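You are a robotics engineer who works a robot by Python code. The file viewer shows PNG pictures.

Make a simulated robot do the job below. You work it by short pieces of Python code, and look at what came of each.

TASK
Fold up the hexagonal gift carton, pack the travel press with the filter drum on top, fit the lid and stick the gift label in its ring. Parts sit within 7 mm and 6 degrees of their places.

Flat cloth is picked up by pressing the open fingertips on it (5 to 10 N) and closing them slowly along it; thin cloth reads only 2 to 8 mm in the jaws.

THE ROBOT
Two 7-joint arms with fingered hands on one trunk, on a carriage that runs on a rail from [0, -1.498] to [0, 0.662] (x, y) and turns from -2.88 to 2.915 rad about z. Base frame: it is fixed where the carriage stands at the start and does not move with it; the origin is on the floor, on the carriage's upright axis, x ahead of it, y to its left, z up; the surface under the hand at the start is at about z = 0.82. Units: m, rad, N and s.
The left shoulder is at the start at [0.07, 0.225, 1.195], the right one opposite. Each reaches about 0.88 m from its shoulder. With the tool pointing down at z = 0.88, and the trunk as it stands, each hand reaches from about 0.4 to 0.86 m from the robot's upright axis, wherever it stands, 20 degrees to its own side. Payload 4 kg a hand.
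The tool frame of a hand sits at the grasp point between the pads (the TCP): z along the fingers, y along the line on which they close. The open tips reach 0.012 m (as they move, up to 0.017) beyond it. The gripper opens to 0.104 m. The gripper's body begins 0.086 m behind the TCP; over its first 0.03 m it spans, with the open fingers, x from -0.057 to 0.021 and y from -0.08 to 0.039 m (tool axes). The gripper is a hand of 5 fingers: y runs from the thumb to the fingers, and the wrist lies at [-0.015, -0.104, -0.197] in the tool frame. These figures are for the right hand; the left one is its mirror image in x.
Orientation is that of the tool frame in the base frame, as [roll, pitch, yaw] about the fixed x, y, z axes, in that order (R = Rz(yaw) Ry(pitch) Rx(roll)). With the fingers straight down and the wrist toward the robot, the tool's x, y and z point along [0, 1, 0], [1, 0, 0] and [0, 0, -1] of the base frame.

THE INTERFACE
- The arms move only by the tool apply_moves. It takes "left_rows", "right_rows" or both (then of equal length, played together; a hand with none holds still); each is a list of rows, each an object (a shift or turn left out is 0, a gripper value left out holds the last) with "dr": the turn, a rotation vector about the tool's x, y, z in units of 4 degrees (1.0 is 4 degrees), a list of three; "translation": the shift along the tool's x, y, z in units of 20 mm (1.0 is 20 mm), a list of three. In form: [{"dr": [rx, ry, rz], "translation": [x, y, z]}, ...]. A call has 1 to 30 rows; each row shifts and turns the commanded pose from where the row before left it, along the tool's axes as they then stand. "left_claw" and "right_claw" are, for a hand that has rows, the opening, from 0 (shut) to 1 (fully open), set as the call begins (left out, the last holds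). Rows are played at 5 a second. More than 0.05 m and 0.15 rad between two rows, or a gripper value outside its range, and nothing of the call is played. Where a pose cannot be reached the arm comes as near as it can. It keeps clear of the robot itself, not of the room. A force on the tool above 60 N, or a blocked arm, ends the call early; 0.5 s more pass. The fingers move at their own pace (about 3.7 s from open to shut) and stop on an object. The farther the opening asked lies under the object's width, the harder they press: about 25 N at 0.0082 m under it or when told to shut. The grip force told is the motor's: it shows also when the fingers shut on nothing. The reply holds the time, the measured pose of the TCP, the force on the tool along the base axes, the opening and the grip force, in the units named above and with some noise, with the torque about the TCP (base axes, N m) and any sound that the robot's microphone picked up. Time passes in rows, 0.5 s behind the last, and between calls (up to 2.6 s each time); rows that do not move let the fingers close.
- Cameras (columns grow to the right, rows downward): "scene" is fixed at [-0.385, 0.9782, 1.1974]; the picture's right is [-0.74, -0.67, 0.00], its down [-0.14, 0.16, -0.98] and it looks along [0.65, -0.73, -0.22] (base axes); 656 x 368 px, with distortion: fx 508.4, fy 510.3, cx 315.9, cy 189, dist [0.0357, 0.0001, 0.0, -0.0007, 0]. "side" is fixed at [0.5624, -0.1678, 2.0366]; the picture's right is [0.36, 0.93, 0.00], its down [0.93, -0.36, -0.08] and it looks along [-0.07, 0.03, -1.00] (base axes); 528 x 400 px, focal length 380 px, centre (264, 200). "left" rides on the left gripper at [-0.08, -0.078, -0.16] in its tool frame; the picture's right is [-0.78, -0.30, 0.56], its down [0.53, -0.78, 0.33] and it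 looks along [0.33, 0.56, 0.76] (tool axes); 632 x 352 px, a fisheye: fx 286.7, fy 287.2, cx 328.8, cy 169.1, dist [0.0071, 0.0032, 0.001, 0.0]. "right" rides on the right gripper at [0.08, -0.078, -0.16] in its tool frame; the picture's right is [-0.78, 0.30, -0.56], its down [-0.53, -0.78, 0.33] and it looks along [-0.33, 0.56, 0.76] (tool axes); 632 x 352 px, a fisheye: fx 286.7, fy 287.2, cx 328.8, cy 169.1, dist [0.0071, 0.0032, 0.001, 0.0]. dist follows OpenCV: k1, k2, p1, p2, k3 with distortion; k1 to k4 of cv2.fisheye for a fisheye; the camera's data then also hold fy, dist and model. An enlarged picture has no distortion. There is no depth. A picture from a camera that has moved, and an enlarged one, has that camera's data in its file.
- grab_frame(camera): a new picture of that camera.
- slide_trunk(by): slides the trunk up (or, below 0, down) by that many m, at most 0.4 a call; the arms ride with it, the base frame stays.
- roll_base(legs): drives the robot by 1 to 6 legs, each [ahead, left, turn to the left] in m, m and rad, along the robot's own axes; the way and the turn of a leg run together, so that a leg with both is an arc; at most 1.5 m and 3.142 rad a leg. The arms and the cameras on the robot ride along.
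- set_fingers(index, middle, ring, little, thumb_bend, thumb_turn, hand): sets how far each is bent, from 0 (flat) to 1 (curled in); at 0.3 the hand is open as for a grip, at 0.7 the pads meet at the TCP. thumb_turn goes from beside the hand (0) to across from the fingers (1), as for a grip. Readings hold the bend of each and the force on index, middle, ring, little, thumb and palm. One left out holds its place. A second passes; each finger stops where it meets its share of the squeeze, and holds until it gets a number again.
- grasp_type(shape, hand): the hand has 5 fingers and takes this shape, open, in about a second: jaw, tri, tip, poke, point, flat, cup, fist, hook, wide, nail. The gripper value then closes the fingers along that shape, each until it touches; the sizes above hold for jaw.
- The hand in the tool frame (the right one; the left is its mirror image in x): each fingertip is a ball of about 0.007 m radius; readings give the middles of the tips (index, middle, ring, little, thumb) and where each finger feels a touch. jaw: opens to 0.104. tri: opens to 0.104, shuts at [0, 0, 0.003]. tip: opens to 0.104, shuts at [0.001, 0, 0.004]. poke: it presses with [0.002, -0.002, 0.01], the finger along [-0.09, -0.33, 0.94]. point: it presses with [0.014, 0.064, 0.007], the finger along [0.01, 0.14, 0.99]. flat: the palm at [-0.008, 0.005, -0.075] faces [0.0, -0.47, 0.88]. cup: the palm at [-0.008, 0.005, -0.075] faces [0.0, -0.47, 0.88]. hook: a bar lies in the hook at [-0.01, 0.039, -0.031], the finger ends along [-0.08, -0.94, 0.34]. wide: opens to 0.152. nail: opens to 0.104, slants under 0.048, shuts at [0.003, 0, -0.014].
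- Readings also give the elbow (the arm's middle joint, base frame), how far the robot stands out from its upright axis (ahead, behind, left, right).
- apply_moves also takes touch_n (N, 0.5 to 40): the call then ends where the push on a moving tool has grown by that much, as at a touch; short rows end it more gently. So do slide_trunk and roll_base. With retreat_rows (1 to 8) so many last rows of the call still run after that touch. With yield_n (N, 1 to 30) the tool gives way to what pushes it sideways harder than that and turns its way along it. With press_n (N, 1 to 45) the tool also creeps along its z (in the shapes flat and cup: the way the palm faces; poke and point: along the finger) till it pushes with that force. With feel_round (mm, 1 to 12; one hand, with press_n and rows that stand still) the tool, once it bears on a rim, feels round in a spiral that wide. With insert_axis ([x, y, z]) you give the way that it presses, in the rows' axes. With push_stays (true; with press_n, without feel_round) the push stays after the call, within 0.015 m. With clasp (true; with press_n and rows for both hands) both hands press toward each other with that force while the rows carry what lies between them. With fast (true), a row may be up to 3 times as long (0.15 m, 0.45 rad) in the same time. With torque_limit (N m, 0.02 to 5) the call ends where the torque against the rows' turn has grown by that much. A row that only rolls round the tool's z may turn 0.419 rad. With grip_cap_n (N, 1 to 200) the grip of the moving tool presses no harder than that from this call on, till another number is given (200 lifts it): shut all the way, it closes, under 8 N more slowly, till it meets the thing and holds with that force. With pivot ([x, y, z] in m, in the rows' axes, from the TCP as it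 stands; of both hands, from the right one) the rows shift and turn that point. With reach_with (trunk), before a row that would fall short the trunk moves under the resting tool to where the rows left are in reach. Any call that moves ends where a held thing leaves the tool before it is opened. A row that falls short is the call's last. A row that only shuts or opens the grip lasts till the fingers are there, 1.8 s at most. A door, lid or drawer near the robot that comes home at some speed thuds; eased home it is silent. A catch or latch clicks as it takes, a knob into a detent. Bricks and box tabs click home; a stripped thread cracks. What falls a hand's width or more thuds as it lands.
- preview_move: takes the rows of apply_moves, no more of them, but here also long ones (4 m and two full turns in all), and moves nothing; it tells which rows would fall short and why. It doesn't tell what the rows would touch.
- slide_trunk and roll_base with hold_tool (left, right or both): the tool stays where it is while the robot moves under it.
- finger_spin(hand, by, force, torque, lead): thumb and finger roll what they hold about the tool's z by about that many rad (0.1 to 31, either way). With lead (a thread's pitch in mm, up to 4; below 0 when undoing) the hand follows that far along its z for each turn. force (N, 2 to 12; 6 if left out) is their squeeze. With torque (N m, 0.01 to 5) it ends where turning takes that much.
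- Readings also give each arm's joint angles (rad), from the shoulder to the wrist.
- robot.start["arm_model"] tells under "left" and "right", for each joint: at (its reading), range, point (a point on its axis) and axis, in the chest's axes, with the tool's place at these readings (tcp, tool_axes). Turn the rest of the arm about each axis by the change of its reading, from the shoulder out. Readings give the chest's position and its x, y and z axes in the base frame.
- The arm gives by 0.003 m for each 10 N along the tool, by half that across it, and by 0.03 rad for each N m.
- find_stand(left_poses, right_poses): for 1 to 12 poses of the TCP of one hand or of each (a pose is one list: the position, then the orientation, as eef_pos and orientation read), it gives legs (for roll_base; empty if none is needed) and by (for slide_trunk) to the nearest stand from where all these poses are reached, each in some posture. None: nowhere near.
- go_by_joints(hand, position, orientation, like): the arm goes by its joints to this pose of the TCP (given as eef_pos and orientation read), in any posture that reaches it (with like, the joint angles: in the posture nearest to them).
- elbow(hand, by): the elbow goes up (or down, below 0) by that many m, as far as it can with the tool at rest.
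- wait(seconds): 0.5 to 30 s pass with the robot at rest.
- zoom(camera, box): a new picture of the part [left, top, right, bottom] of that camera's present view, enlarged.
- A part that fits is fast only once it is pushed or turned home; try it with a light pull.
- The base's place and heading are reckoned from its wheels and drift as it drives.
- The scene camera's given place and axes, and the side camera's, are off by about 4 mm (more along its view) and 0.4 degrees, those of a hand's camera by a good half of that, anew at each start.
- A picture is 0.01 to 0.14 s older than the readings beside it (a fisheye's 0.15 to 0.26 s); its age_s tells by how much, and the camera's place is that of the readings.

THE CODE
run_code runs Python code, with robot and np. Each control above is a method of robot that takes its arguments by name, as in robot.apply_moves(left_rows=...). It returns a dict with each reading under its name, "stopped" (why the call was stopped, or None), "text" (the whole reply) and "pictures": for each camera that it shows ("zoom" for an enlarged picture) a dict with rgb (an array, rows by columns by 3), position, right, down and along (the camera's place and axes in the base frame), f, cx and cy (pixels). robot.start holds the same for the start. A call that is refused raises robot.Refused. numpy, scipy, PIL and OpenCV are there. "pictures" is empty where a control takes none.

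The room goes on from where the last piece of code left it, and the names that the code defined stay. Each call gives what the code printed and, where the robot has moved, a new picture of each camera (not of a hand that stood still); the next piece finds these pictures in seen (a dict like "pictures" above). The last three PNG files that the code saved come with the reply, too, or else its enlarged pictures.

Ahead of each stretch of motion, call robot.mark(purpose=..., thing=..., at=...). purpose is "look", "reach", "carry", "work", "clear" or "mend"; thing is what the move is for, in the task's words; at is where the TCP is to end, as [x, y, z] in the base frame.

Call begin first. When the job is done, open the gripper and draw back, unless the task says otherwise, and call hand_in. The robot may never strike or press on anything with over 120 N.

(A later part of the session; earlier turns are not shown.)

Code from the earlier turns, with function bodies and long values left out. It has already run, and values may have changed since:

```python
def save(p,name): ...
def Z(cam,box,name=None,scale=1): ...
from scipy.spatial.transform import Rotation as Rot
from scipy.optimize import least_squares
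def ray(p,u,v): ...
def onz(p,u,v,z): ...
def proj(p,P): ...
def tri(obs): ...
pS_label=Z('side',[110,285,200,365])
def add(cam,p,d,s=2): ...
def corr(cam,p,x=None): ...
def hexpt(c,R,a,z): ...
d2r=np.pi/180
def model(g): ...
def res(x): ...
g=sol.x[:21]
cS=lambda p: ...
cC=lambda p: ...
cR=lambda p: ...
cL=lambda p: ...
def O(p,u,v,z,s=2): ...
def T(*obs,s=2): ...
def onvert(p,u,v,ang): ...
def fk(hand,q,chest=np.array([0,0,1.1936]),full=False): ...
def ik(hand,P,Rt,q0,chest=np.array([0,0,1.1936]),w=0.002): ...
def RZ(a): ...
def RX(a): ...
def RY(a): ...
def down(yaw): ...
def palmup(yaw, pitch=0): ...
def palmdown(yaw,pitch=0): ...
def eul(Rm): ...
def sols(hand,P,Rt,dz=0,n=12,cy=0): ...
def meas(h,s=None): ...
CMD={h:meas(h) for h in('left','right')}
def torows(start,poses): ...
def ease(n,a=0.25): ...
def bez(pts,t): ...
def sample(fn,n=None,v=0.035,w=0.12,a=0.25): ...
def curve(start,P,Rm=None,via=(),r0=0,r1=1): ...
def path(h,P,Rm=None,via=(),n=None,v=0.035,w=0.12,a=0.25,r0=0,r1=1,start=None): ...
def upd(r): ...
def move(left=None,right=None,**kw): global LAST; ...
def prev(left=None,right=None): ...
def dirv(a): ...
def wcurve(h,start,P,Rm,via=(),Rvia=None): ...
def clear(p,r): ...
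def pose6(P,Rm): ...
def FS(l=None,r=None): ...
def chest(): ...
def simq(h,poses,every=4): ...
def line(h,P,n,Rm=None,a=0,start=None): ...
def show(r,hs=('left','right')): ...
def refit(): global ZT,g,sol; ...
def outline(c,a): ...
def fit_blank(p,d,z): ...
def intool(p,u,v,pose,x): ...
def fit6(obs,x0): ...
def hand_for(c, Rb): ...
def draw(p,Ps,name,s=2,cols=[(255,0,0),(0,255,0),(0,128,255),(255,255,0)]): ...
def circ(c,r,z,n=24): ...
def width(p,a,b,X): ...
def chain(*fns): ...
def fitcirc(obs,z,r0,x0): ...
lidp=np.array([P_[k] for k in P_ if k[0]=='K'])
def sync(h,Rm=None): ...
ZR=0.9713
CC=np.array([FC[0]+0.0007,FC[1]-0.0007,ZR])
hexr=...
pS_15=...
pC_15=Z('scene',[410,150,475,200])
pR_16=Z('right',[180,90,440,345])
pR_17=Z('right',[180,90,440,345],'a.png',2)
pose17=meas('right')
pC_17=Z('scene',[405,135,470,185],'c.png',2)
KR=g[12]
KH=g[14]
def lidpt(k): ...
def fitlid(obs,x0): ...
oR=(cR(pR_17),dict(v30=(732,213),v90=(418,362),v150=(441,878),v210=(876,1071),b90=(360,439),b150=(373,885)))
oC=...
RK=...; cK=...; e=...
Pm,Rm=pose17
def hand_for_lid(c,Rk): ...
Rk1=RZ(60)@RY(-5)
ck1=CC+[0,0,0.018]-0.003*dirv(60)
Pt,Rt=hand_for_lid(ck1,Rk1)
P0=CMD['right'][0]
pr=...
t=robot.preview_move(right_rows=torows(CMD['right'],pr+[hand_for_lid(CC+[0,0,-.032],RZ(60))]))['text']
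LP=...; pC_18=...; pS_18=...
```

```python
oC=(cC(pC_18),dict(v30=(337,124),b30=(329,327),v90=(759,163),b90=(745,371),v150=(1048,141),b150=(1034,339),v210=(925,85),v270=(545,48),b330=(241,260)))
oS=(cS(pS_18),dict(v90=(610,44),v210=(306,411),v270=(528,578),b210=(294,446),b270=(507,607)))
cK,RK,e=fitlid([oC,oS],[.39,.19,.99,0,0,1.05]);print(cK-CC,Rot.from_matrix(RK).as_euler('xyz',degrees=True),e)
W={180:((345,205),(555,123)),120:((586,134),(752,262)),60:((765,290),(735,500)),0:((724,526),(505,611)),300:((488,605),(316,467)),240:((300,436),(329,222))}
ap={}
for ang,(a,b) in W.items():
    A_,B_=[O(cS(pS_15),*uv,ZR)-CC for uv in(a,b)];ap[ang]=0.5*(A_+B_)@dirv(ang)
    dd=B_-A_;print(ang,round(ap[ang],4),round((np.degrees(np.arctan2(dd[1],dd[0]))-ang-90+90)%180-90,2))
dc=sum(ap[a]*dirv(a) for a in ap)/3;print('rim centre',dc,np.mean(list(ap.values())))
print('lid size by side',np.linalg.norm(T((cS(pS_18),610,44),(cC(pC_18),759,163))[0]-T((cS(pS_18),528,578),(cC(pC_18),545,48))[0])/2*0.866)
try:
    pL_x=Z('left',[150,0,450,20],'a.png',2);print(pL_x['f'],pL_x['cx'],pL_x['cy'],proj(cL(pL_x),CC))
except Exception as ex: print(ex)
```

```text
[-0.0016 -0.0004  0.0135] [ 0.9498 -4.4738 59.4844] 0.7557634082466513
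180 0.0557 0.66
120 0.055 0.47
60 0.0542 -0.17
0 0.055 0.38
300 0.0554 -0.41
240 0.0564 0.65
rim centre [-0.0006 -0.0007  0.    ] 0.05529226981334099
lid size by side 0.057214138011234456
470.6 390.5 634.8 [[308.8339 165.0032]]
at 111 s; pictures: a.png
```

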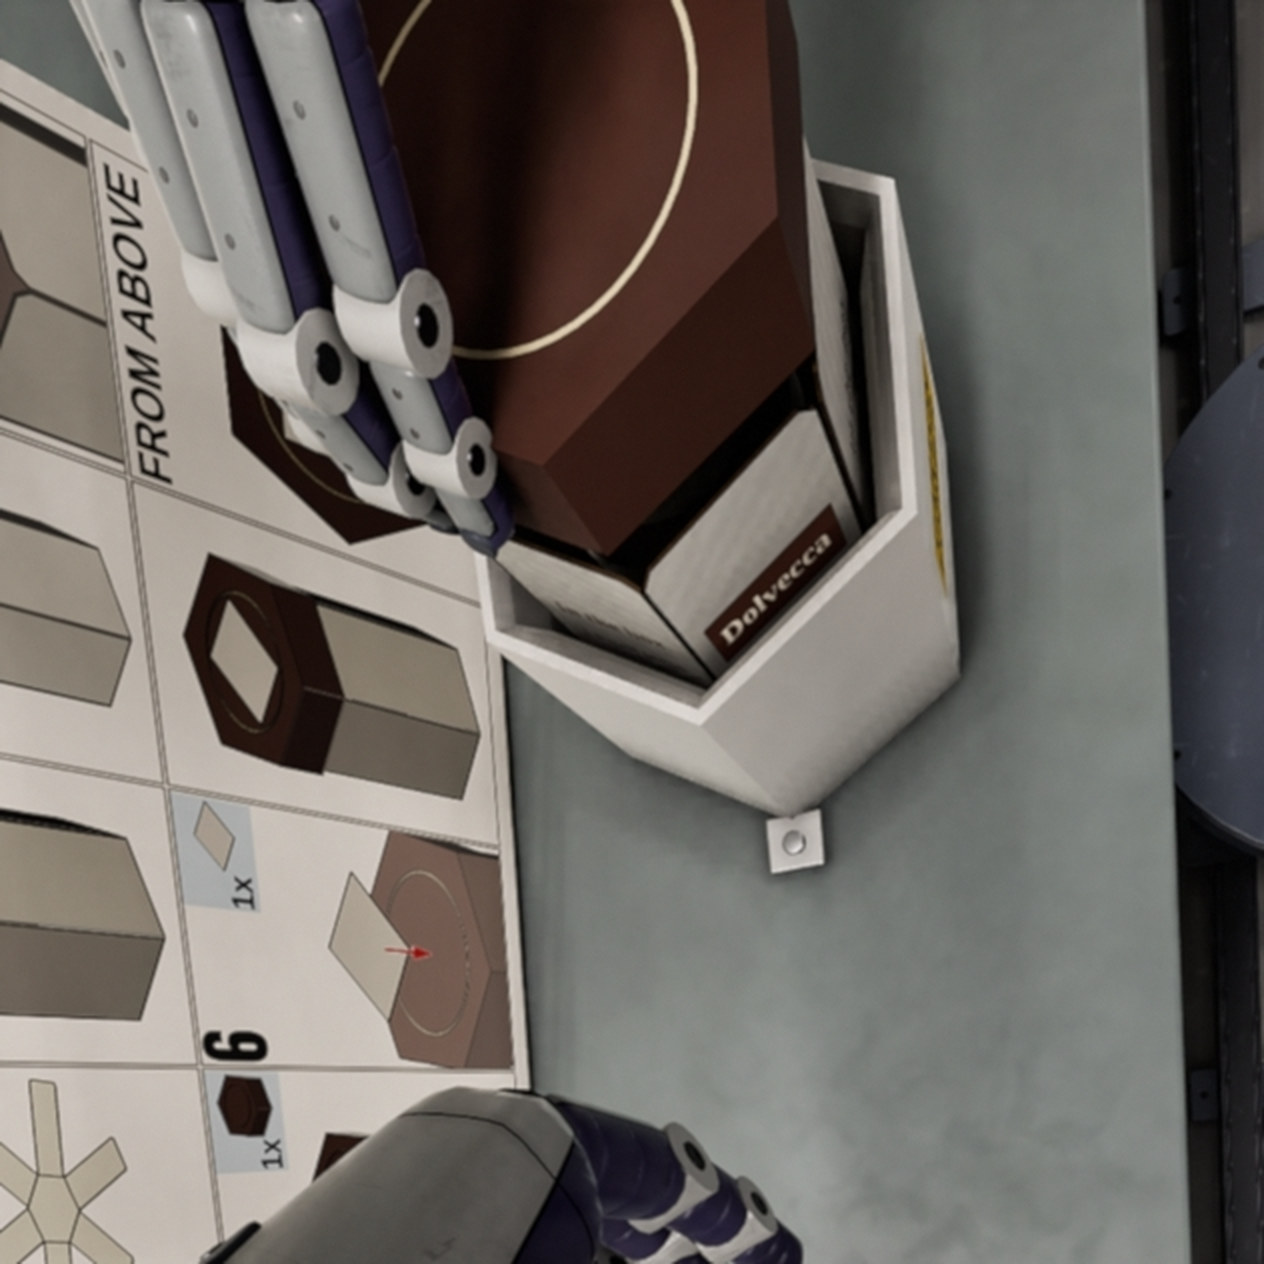

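```python
RC=CC+dc
Pm,Rm=CMD['right']      # tie the lid's measured pose to the commanded tool pose
LY=60.3
c1_=RC-0.004*dirv(60)+[0,0,0.0012];R1_=RZ(LY)@RY(-6)
robot.mark(purpose='carry',thing='lid',at=hand_for_lid(RC+[0,0,-.03],RZ(LY))[0].tolist())
r=move(right=[hand_for_lid(*b) for b in sample(curve((cK,RK),c1_,R1_,via=[c1_+[0,0,0.009]],r1=0.6),n=7,a=0.15)],touch_n=2.5)
pC_19=Z('scene',[255,162,335,212]);draw(cC(pC_19),[c1_+LP@R1_.T],'b.png')
pS_19=Z('side',[320,95,395,165]);draw(cS(pS_19),[c1_+LP@R1_.T],'c.png')
pL_19=Z('left',[190,0,400,10]);draw(cL(pL_19),[c1_+LP@R1_.T],'a.png',1.5)
```

```text
t 112.9 stopped: None
right joints allow a turn about the tool's z of: [1.047, -0.524] | trunk travel left (down, up): [-0.919, 0.021] | chest position: [-0.0005, 0.0004, 1.4253]
right pos [0.3885 0.1896 0.9894] err [ 1.3  1.3 -3.6] rot err deg [-0.42  0.02  0.02]
    orientation: [3.021, -0.039, 2.647] | contact_force: [-0.4, -0.5, -1.2] | torque: [0.0, -0.01, -0.01] | opening: 0.1135 | finger_force: 11.9 | shape: wide | bend: [0.28, 0.29, 0.3, 0.33, 0.12, 0.97] | finger forces: [5.3, 4.8, 5.0, 0.5, 15.5, 0.1] | fingertips: [[0.0055, 0.0632, -0.0004], [-0.0111, 0.061, 0.004], [-0.0272, 0.0606, -0.0003], [-0.0415, 0.0552, -0.0177], [-0.0003, -0.0665, -0.0019]] | touch: [[0.007, 0.0561, -0.0131], [-0.0109, 0.0561, 0.0036], [-0.0267, 0.0549, -0.003], [-0.0383, 0.0541, -0.015], [0.0, -0.0591, -0.0135]] | joint angles: [0.86, 0.136, -1.606, 1.656, 0.452, -0.834, 0.663] | elbow: [0.3278, -0.2537, 1.2029]
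at 113 s; pictures: scene, right, side, b.png, c.png, a.png
```

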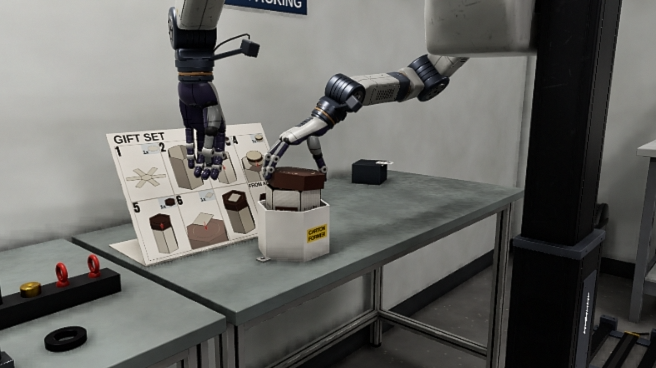

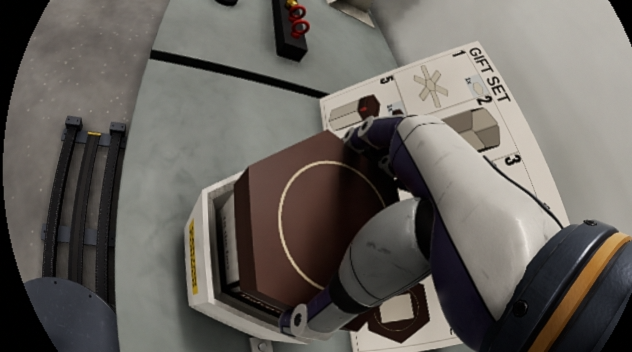

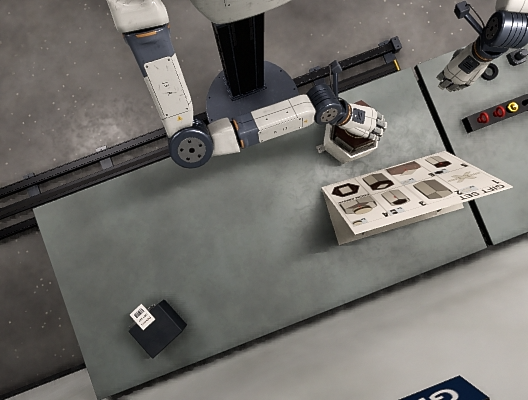

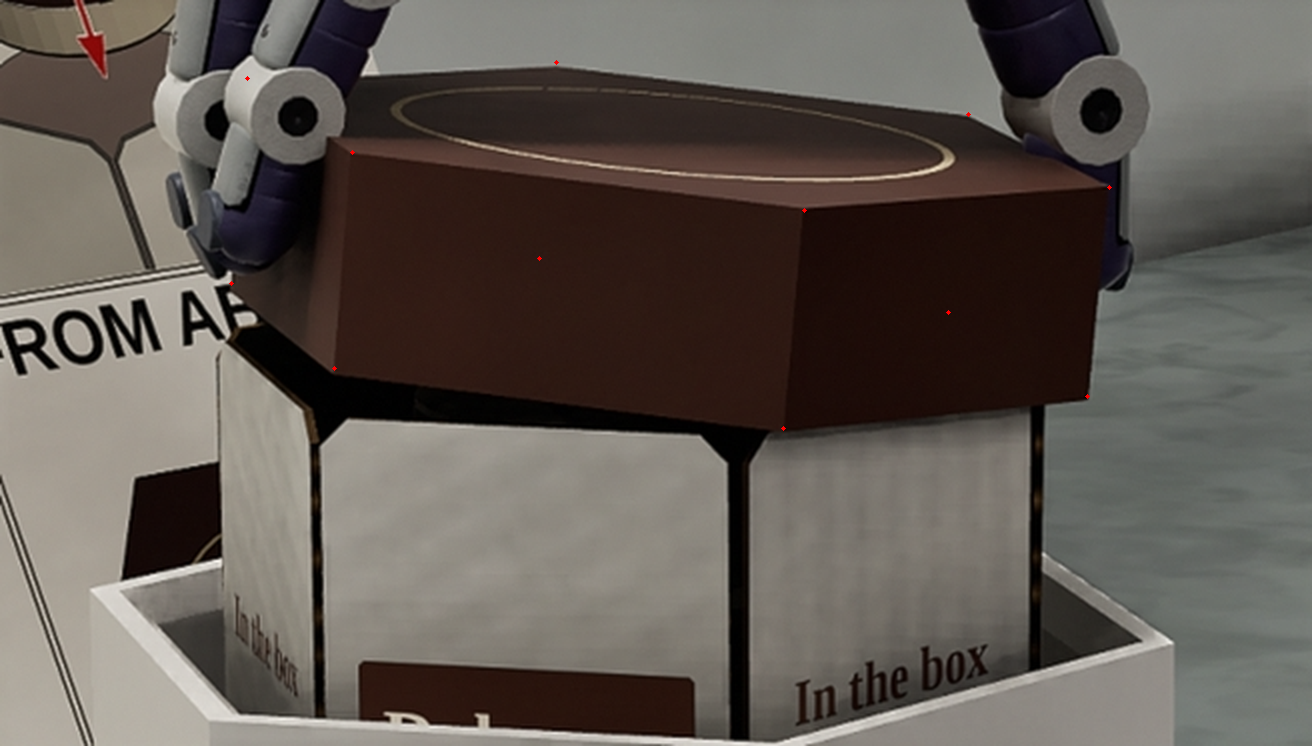

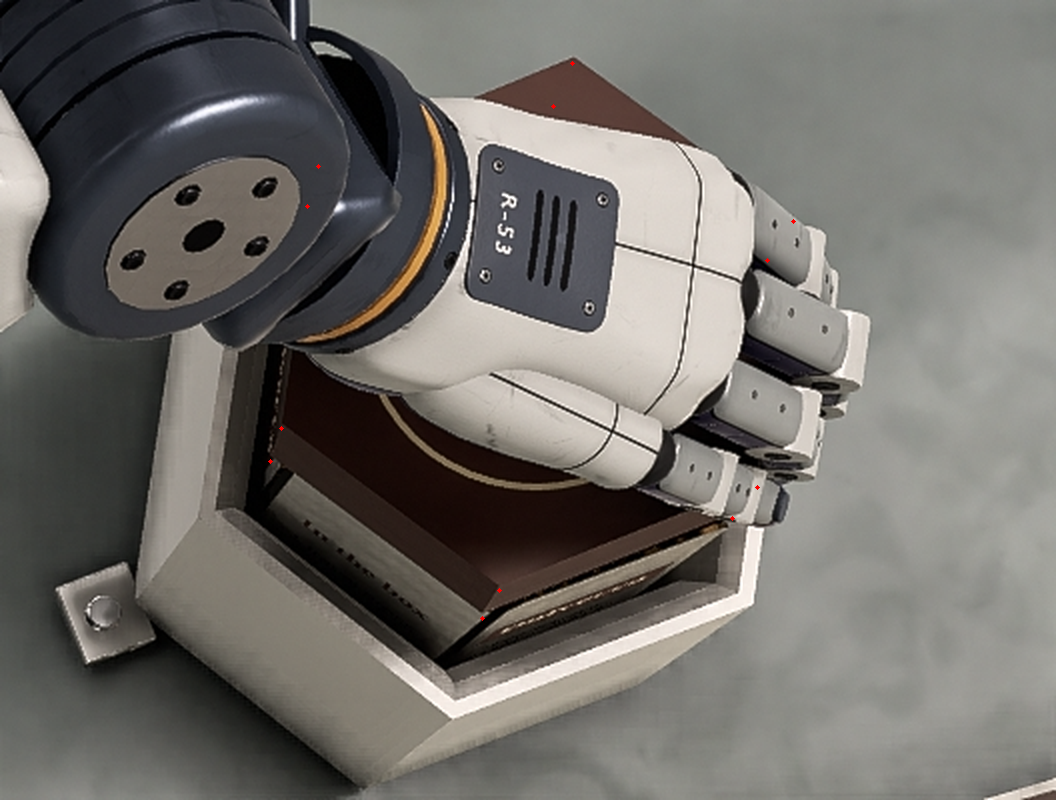

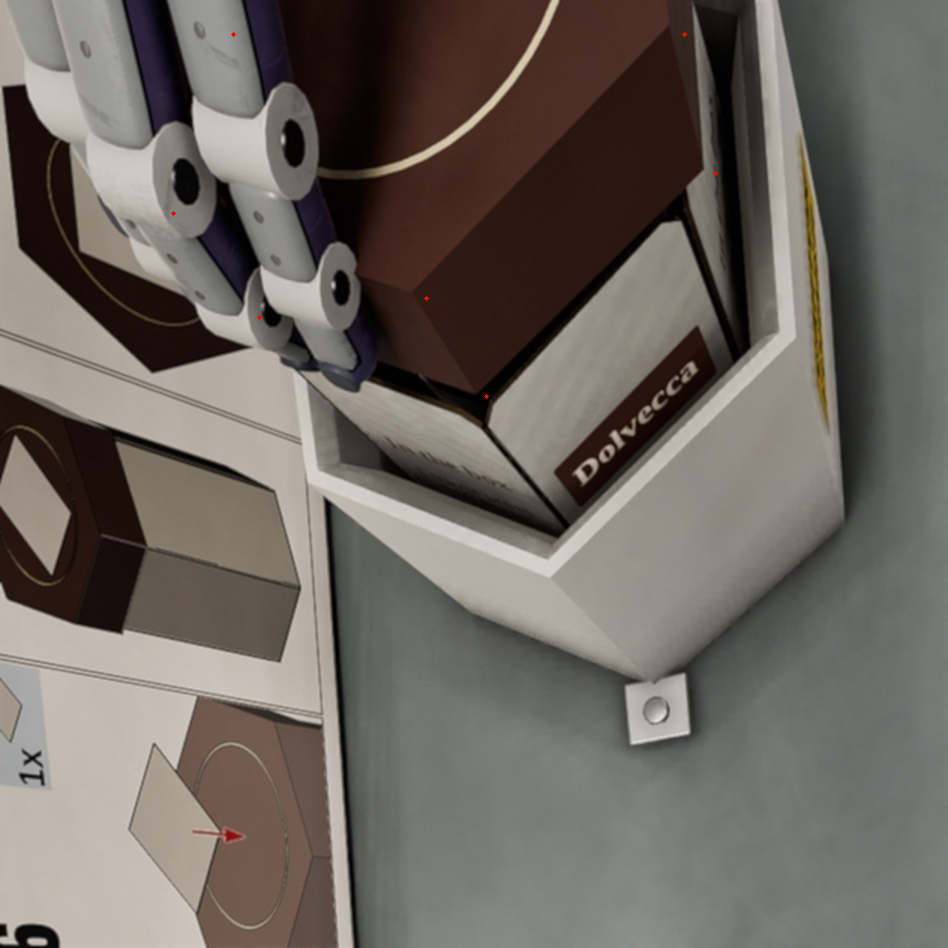

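```python
lat=0.0004*dirv(-30)
c2_=RC+0.0018*dirv(60)+lat+[0,0,0.0008]
r=move(right=[hand_for_lid(*b) for b in sample(curve((c1_,R1_),c2_),n=4,a=0)],touch_n=3)
pC_19=Z('scene',[255,162,335,212]);draw(cC(pC_19),[c2_+LP@R1_.T],'b.png')
pS_19=Z('side',[320,95,395,165]);draw(cS(pS_19),[c2_+LP@R1_.T],'c.png')
```

```text
t 114.0 stopped: None
right joints allow a turn about the tool's z of: [1.047, -0.524] | trunk travel left (down, up): [-0.919, 0.021] | chest position: [-0.0005, 0.0005, 1.4253]
right pos [0.3925 0.194  0.9883] err [ 2.1  0.9 -4.3] rot err deg [-0.42  0.15  0.08]
    orientation: [3.022, -0.041, 2.648] | contact_force: [-0.5, -0.4, -0.6] | torque: [0.01, 0.0, -0.01] | opening: 0.1116 | finger_force: 11.6 | shape: wide | bend: [0.28, 0.29, 0.29, 0.35, 0.19, 0.96] | finger forces: [6.9, 5.4, 5.5, 0.4, 18.9, 0.0] | fingertips: [[0.0055, 0.0632, -0.0004], [-0.0111, 0.061, 0.004], [-0.0272, 0.0606, -0.0003], [-0.0436, 0.054, -0.018], [0.0014, -0.065, -0.0012]] | touch: [[0.0072, 0.0564, -0.0134], [-0.011, 0.0555, 0.0048], [-0.027, 0.0566, -0.0035], [-0.0395, 0.0517, -0.0153], [0.0013, -0.0592, -0.0135]] | joint angles: [0.864, 0.122, -1.604, 1.632, 0.461, -0.827, 0.654] | elbow: [0.328, -0.2471, 1.2026]
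at 114 s; pictures: scene, right, side, b.png, c.png
```

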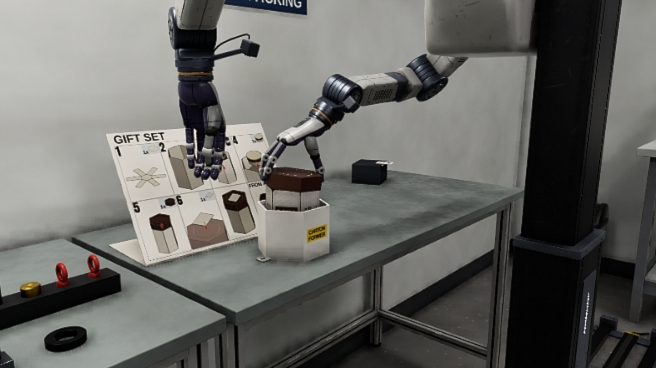

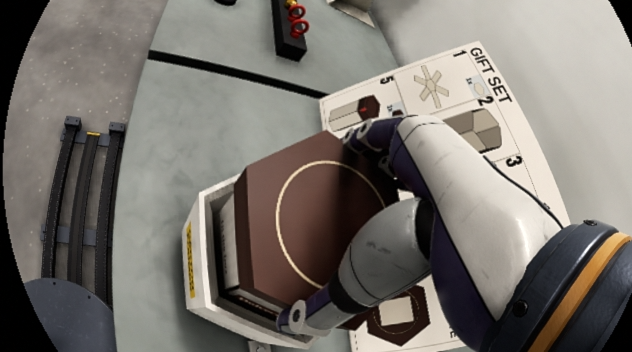

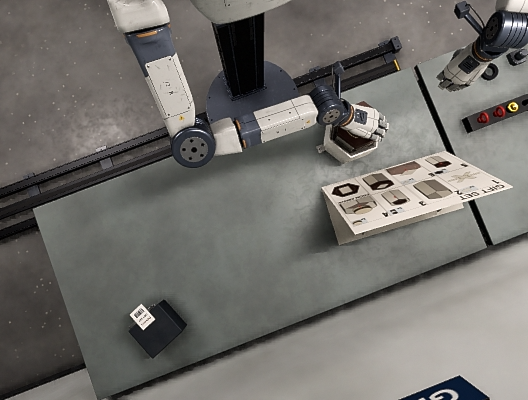

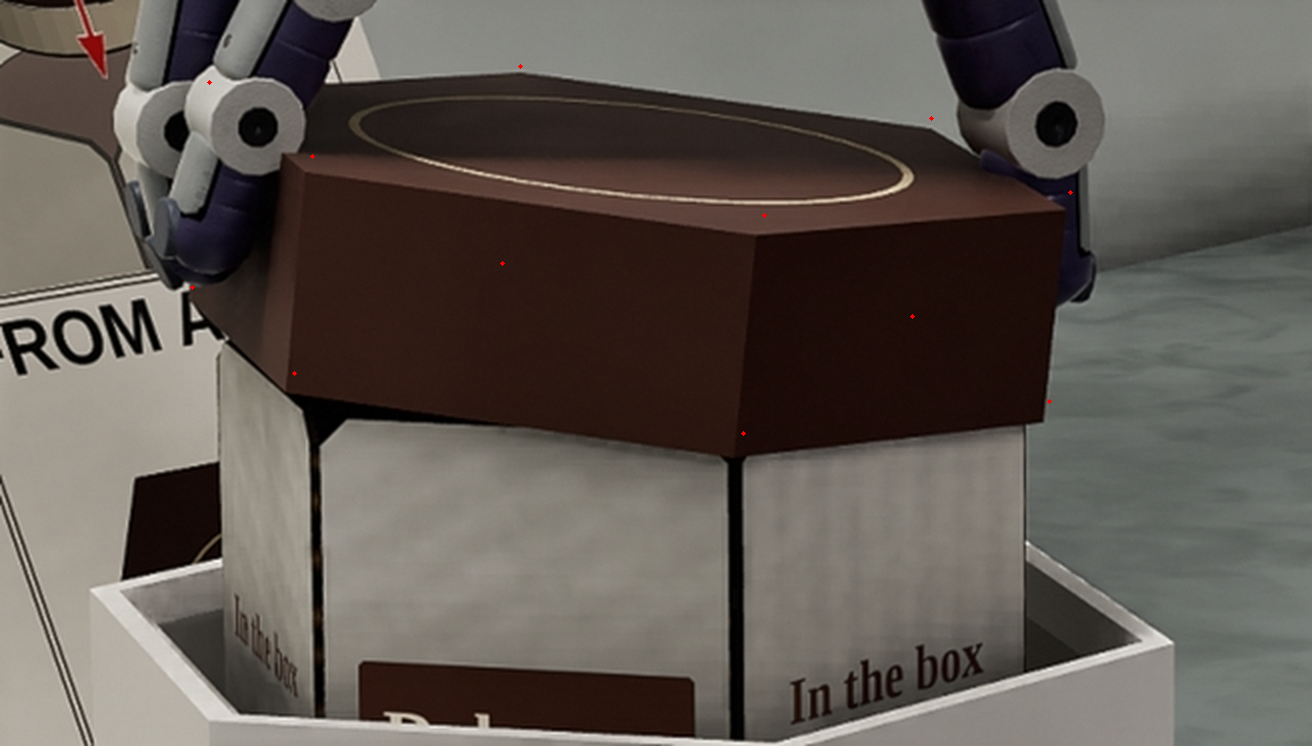

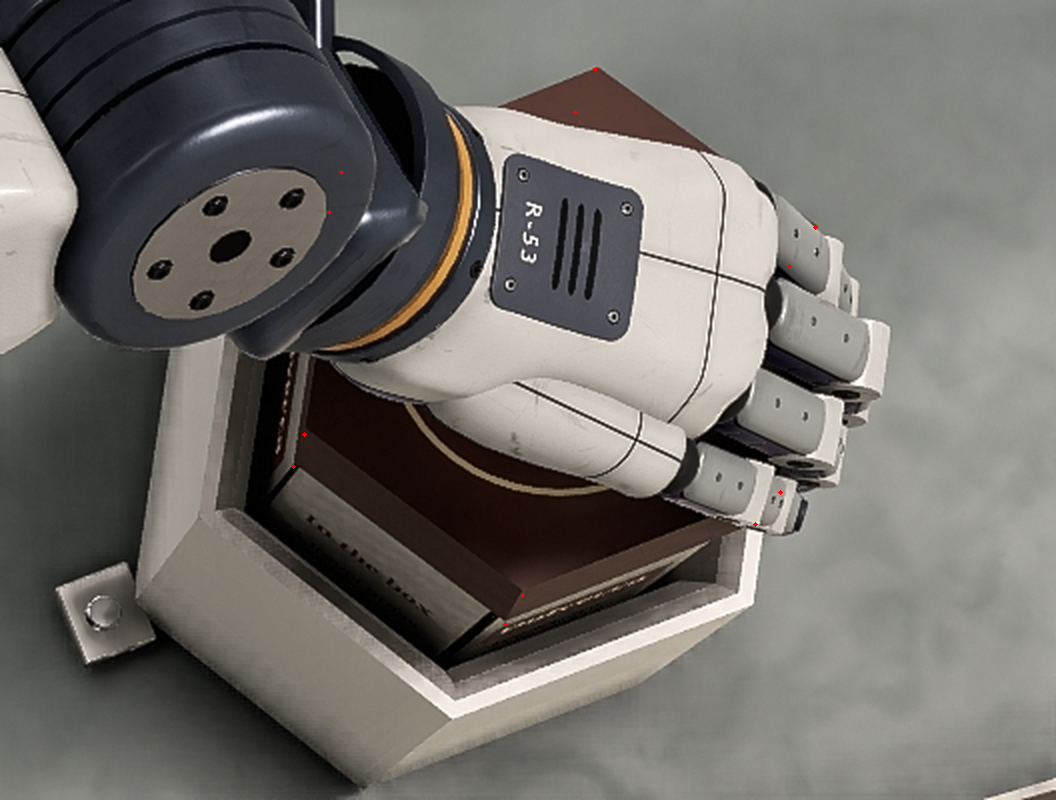

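```python
oC=(cC(pC_19),dict(v30=(303,173),b30=(287,392),v90=(757,236),b90=(735,459),v150=(1064,210),b150=(1043,421),v210=(932,129),v270=(523,72)))
oS=(cS(pS_19),dict(v90=(597,68),v210=(304,434),v270=(521,595)))
cK,RK,e=fitlid([oC,oS],[.39,.19,.97,0,0,1.05]);print(RZ(-60)@(cK-RC),Rot.from_matrix(RK).as_euler('xyz',degrees=True),e)
Pm,Rm=CMD['right']
c3_=RC+0.0018*dirv(60)+[0,0,-0.007];R3_=RZ(60.2)
robot.mark(purpose='work',thing='lid',at=hand_for_lid(RC+[0,0,-.03],RZ(LY))[0].tolist())
r=move(right=[hand_for_lid(*b) for b in sample(curve((cK,RK),c3_,R3_),n=6,a=0)],touch_n=3)
pC_19=Z('scene',[255,162,335,212]);draw(cC(pC_19),[c3_+LP@R3_.T],'b.png')
pS_19=Z('side',[320,95,395,165]);draw(cS(pS_19),[c3_+LP@R3_.T],'c.png')
```

```text
[ 0.0024 -0.0004 -0.0012] [-0.9041 -6.0638 59.8385] 0.7243034038332263
t 115.7 stopped: None
right joints allow a turn about the tool's z of: [1.047, -1.571] | trunk travel left (down, up): [-0.919, 0.021] | chest position: [-0.0004, 0.0001, 1.4237]
right pos [0.3934 0.1961 0.9825] err [ 2.1  1.4 -4.5] rot err deg [-0.3  -0.04 -0.25]
    orientation: [3.124, -0.058, 2.644] | contact_force: [0.1, -0.4, 0.0] | torque: [-0.04, -0.01, 0.0] | opening: 0.1111 | finger_force: 12.6 | shape: wide | bend: [0.28, 0.29, 0.29, 0.34, 0.19, 0.96] | finger forces: [6.3, 5.6, 6.1, 0.8, 18.7, 0.0] | fingertips: [[0.0055, 0.0632, -0.0004], [-0.0111, 0.061, 0.004], [-0.0271, 0.0608, -0.0001], [-0.0436, 0.054, -0.018], [0.0002, -0.0647, -0.0011]] | touch: [[0.0076, 0.0558, -0.0125], [-0.0109, 0.0562, 0.0046], [-0.0272, 0.0566, -0.0031], [-0.0394, 0.0516, -0.0153], [0.0014, -0.0593, -0.0126]] | joint angles: [0.923, 0.07, -1.628, 1.566, 0.606, -0.88, 0.62] | elbow: [0.342, -0.231, 1.2181]
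at 116 s; pictures: scene, right, side, b.png, c.png
```

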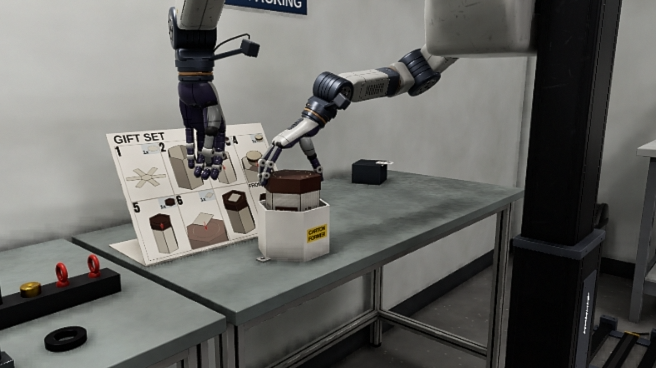

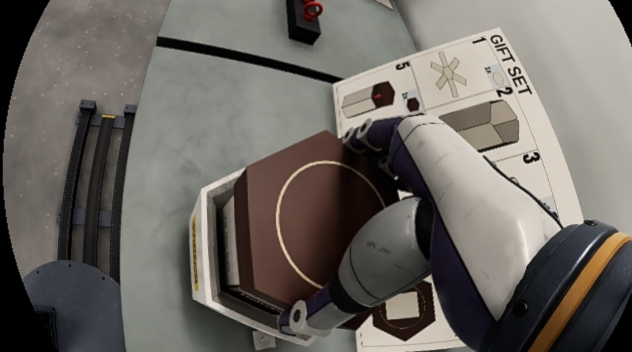

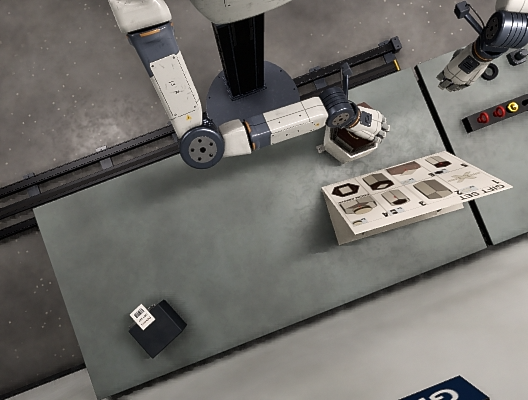

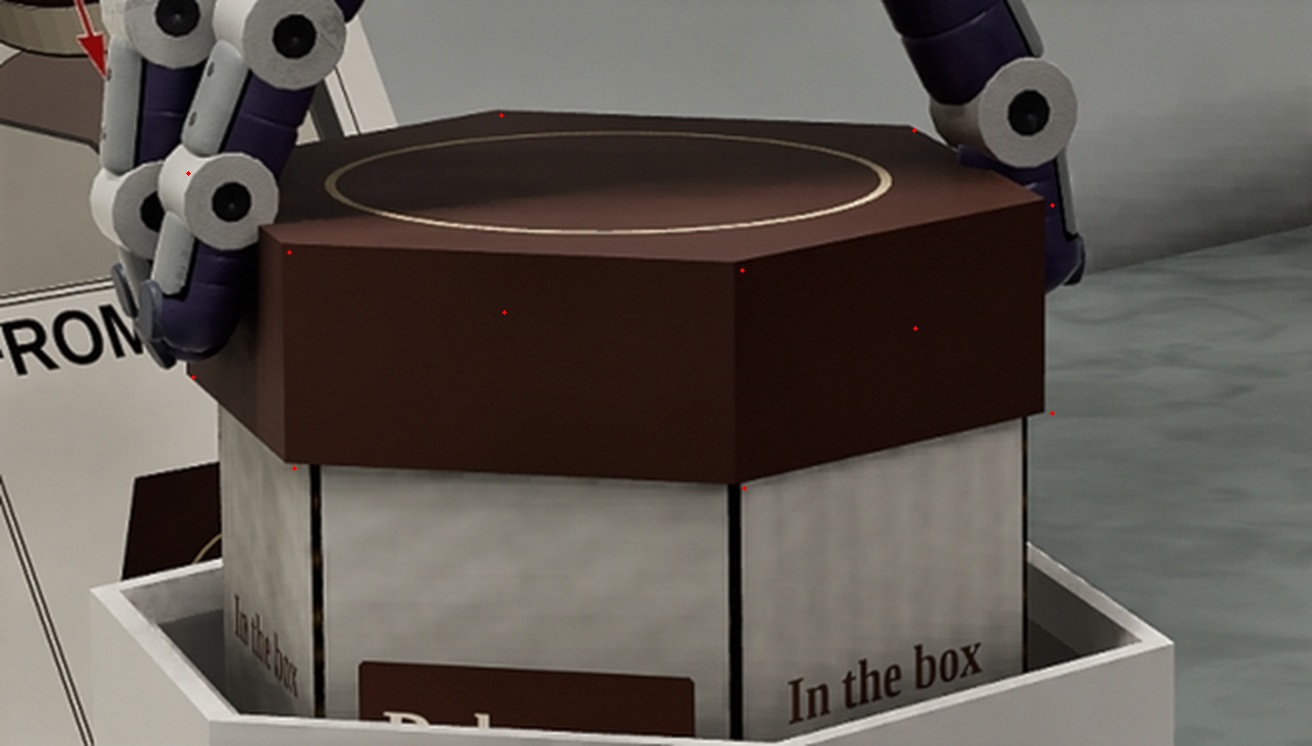

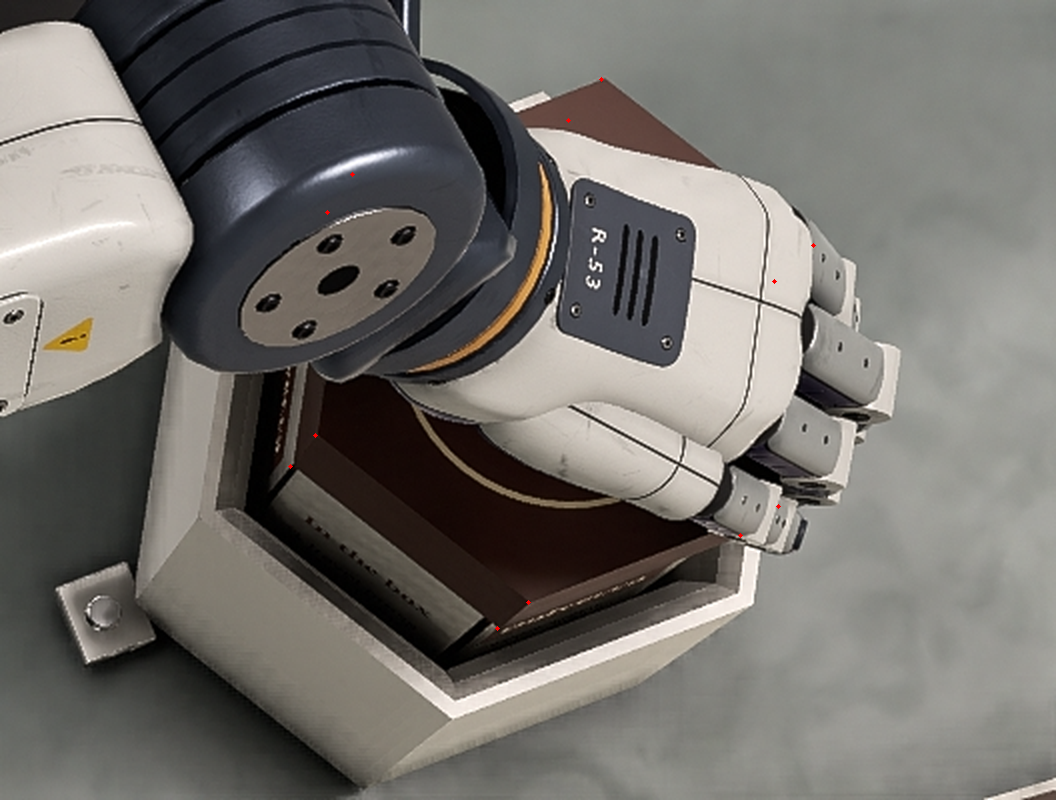

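```python
c4_=RC-0.0004*dirv(60)+[0,0,-0.014]
bp=sample(curve((c3_,R3_),c4_),n=2,a=0)+sample(curve((c4_,R3_),c4_+[0,0,-0.013]),n=3,a=0)+sample(curve((c4_+[0,0,-0.013],R3_),c4_+[0,0,-0.024]),n=6,a=0)
r=move(right=[hand_for_lid(*b) for b in bp],touch_n=9)
c5_=RC+[0,0,-0.030]
pC_20=Z('scene',[255,162,335,212]);draw(cC(pC_20),[c5_+LP@R3_.T],'b.png')
pS_20=Z('side',[320,95,395,165]);draw(cS(pS_20),[c5_+LP@R3_.T],'c.png')
```

```text
t 118.4 stopped: stopped in row 11 (right hand): the force on the tool changed by as much as was asked; the commanded pose now lies on the row's line, as far along as the tool got
right joints allow a turn about the tool's z of: [1.047, -1.571] | trunk travel left (down, up): [-0.919, 0.021] | chest position: [-0.0005, 0.0002, 1.4236]
right pos [0.3928 0.1936 0.9587] err [0. 0. 0.] rot err deg [0. 0. 0.]
    orientation: [3.126, -0.057, 2.642] | contact_force: [-1.2, 0.3, 2.1] | torque: [-0.06, 0.01, -0.01] | opening: 0.1116 | finger_force: 12.1 | shape: wide | bend: [0.28, 0.29, 0.29, 0.33, 0.19, 0.96] | finger forces: [6.9, 5.8, 6.0, 0.8, 19.2, 0.0] | fingertips: [[0.0055, 0.0632, -0.0004], [-0.0111, 0.061, 0.004], [-0.0271, 0.0608, -0.0001], [-0.0433, 0.0553, -0.0183], [-0.0002, -0.0649, -0.0013]] | touch: [[0.0076, 0.057, -0.0127], [-0.0115, 0.0566, 0.0043], [-0.0271, 0.0558, -0.005], [-0.0378, 0.052, -0.0149], [0.0003, -0.0588, -0.0134]] | joint angles: [0.883, 0.066, -1.639, 1.515, 0.578, -0.834, 0.606] | elbow: [0.3349, -0.2262, 1.2075]
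at 118 s; pictures: scene, right, side, b.png, c.png
```

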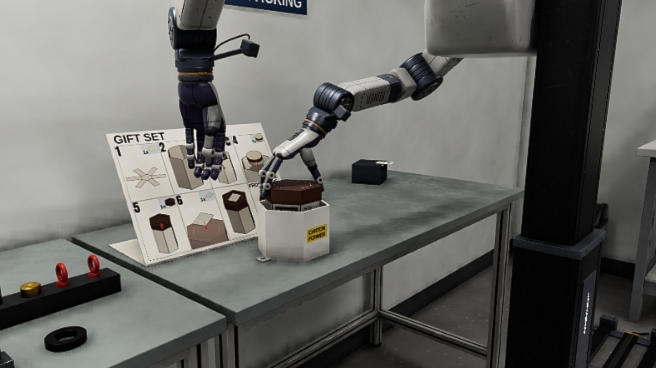

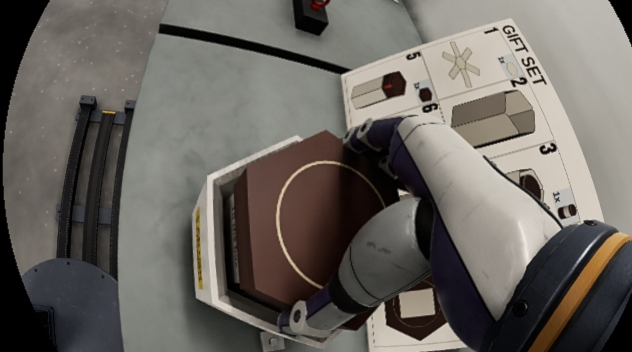

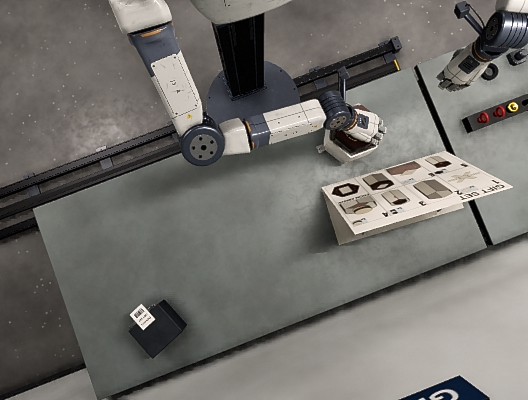

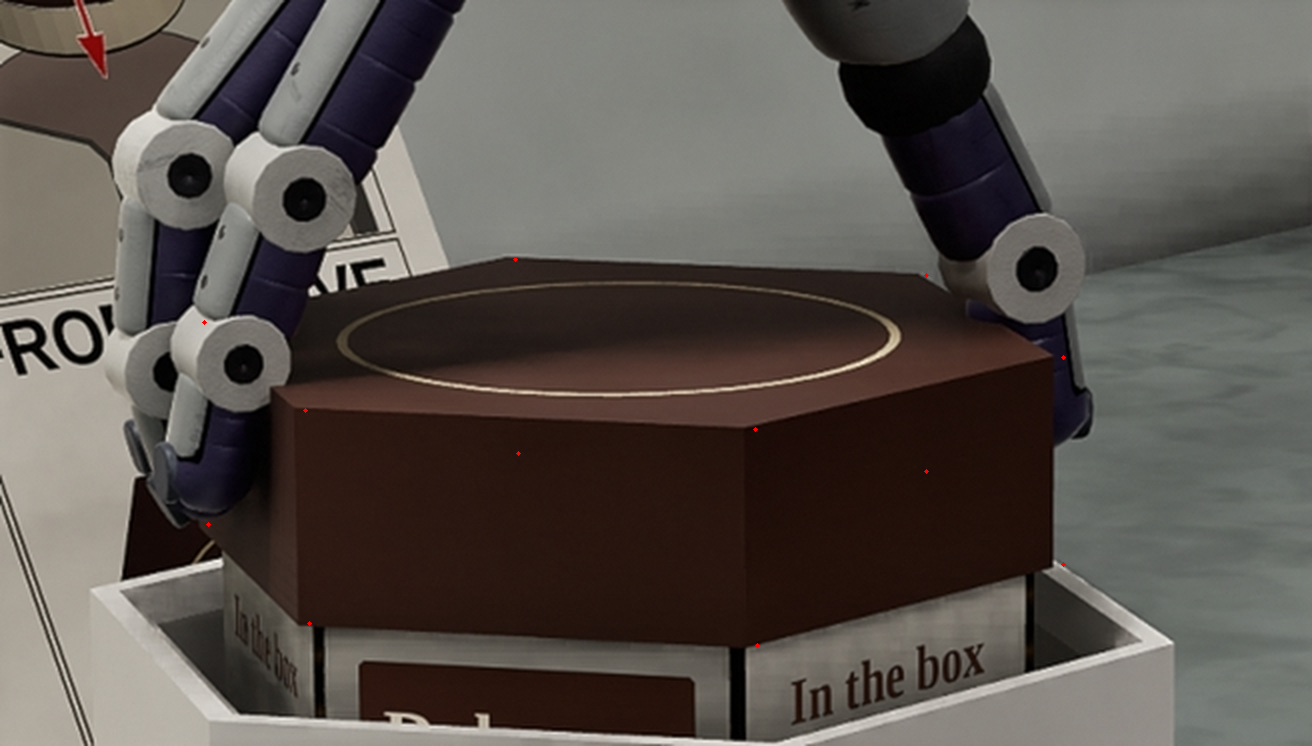

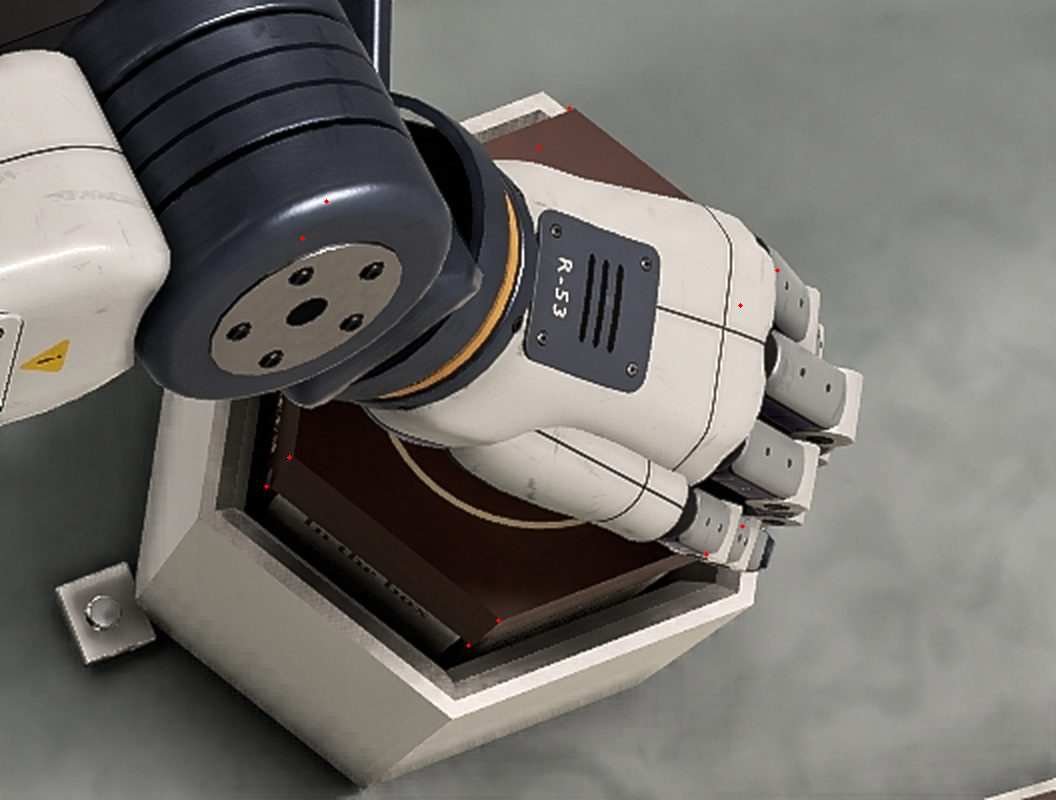

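```python
P_=model(g);LC=np.array(g[15:18]);lyaw=g[18]/d2r;labp=np.array([P_['L%d'%i] for i in(1,2,3,4)]);print(LC,lyaw)
pS_l2=Z('side',[118,295,168,335]);draw(cS(pS_l2),[labp],'a.png',1.5)
pC_l2=Z('scene',[365,152,405,174]);draw(cC(pC_l2),[labp],'b.png',1.5)
Lfree=LC-g[19]/2*dirv(lyaw)
print('bar edge from free end',(O(cS(pS_label),448,250,LC[2]-.001)-Lfree)@dirv(lyaw))
Lpin=Lfree+0.007*dirv(lyaw);Lpre=Lpin-0.055*dirv(lyaw)
print(FS(r=[(Lpin,palmup(lyaw)),(Lpre,palmup(lyaw))]))
CMD['right']=meas('right');P0,R0=CMD['right']
Pm_=Lpre+[0,0,0.23]
up=(P0+[0,0,0.04],R0)
pr=sample(chain(curve((P0,R0),up[0]),wcurve('right',up,Pm_,palmup(lyaw),via=[[0.36,0.08,1.28],[0.43,-0.3,1.27]])),v=0.045,w=0.135,a=0.15)
print([p.round(3).tolist() for p,_ in pr[::2]],len(pr));simq('right',pr,4)
prev(right=pr[:29]+[(Lpin+[0,0,.23],palmup(lyaw))])
```

```text
[ 0.6849 -0.5955  0.8961] 21.966790299887784
bar edge from free end 0.024372354595828483
legs: [[0.0, -0.15, 0.0]] by: -0.3
[[0.393, 0.194, 0.964], [0.393, 0.191, 1.0], [0.403, 0.158, 1.013], [0.421, 0.106, 1.026], [0.445, 0.039, 1.039], [0.474, -0.039, 1.052], [0.503, -0.12, 1.065], [0.53, -0.202, 1.078], [0.555, -0.285, 1.09], [0.577, -0.368, 1.101], [0.595, -0.453, 1.112], [0.607, -0.539, 1.12], [0.612, -0.603, 1.125], [0.612, -0.625, 1.126]] 27
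0 [0.393 0.194 0.964] [ 0.89  0.07 -1.63  1.53  0.59 -0.85  0.61] 0.0 [[0.334, -0.228, 1.209], [0.364, 0.087, 1.158]]
4 [0.403 0.158 1.013] [ 1.06  0.12 -1.68  1.69  0.69 -0.99  0.45] 0.0 [[0.365, -0.244, 1.256], [0.365, 0.074, 1.216]]
8 [0.445 0.039 1.039] [ 1.29  0.33 -1.83  1.9   0.75 -1.02  0.07] 0.0 [[0.383, -0.316, 1.328], [0.376, -0.006, 1.246]]
12 [ 0.503 -0.12   1.065] [ 1.52  0.68 -2.06  2.07  0.68 -0.88 -0.42] 0.0 [[0.343, -0.426, 1.399], [0.393, -0.142, 1.259]]
16 [ 0.555 -0.285  1.09 ] [ 1.76  1.04 -2.36  2.02  0.6  -0.54 -1.03] 0.0 [[0.252, -0.511, 1.444], [0.409, -0.302, 1.258]]
20 [ 0.595 -0.453  1.112] [ 1.85  1.31 -2.46  1.68  1.57 -0.16 -2.71] 0.0003 [[0.169, -0.55, 1.436], [0.421, -0.483, 1.248]]
24 [ 0.612 -0.603  1.125] [ 1.69  1.24 -2.5   1.05  0.28  0.6  -1.76] 0.0 [[0.192, -0.543, 1.422], [0.424, -0.659, 1.233]]
26 [ 0.612 -0.625  1.126] [ 1.59  1.21 -2.45  0.9   0.34  0.72 -1.84] 0.0 [[0.203, -0.538, 1.41], [0.424, -0.685, 1.23]]
right_rows 28 max step 0.055000000000000056 0.1308717365195716
right hand would fall short: row 22, 23, 24, 25, 26, 27, 28 (row 22: joint 7 at its end (1 is at the shoulder); short by 0.027 m and 0.07 rad; another posture of the arm reaches the last pose; with reach_with the robot looks for a place from which the rows are in reach)
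right fingertips at the last pose, as now bent (base frame): [[0.668, -0.609, 1.06], [0.666, -0.592, 1.063], [0.656, -0.578, 1.063], [0.633, -0.57, 1.069], [0.665, -0.604, 1.19]]
at 118 s; pictures: scene, side, a.png, b.png
```

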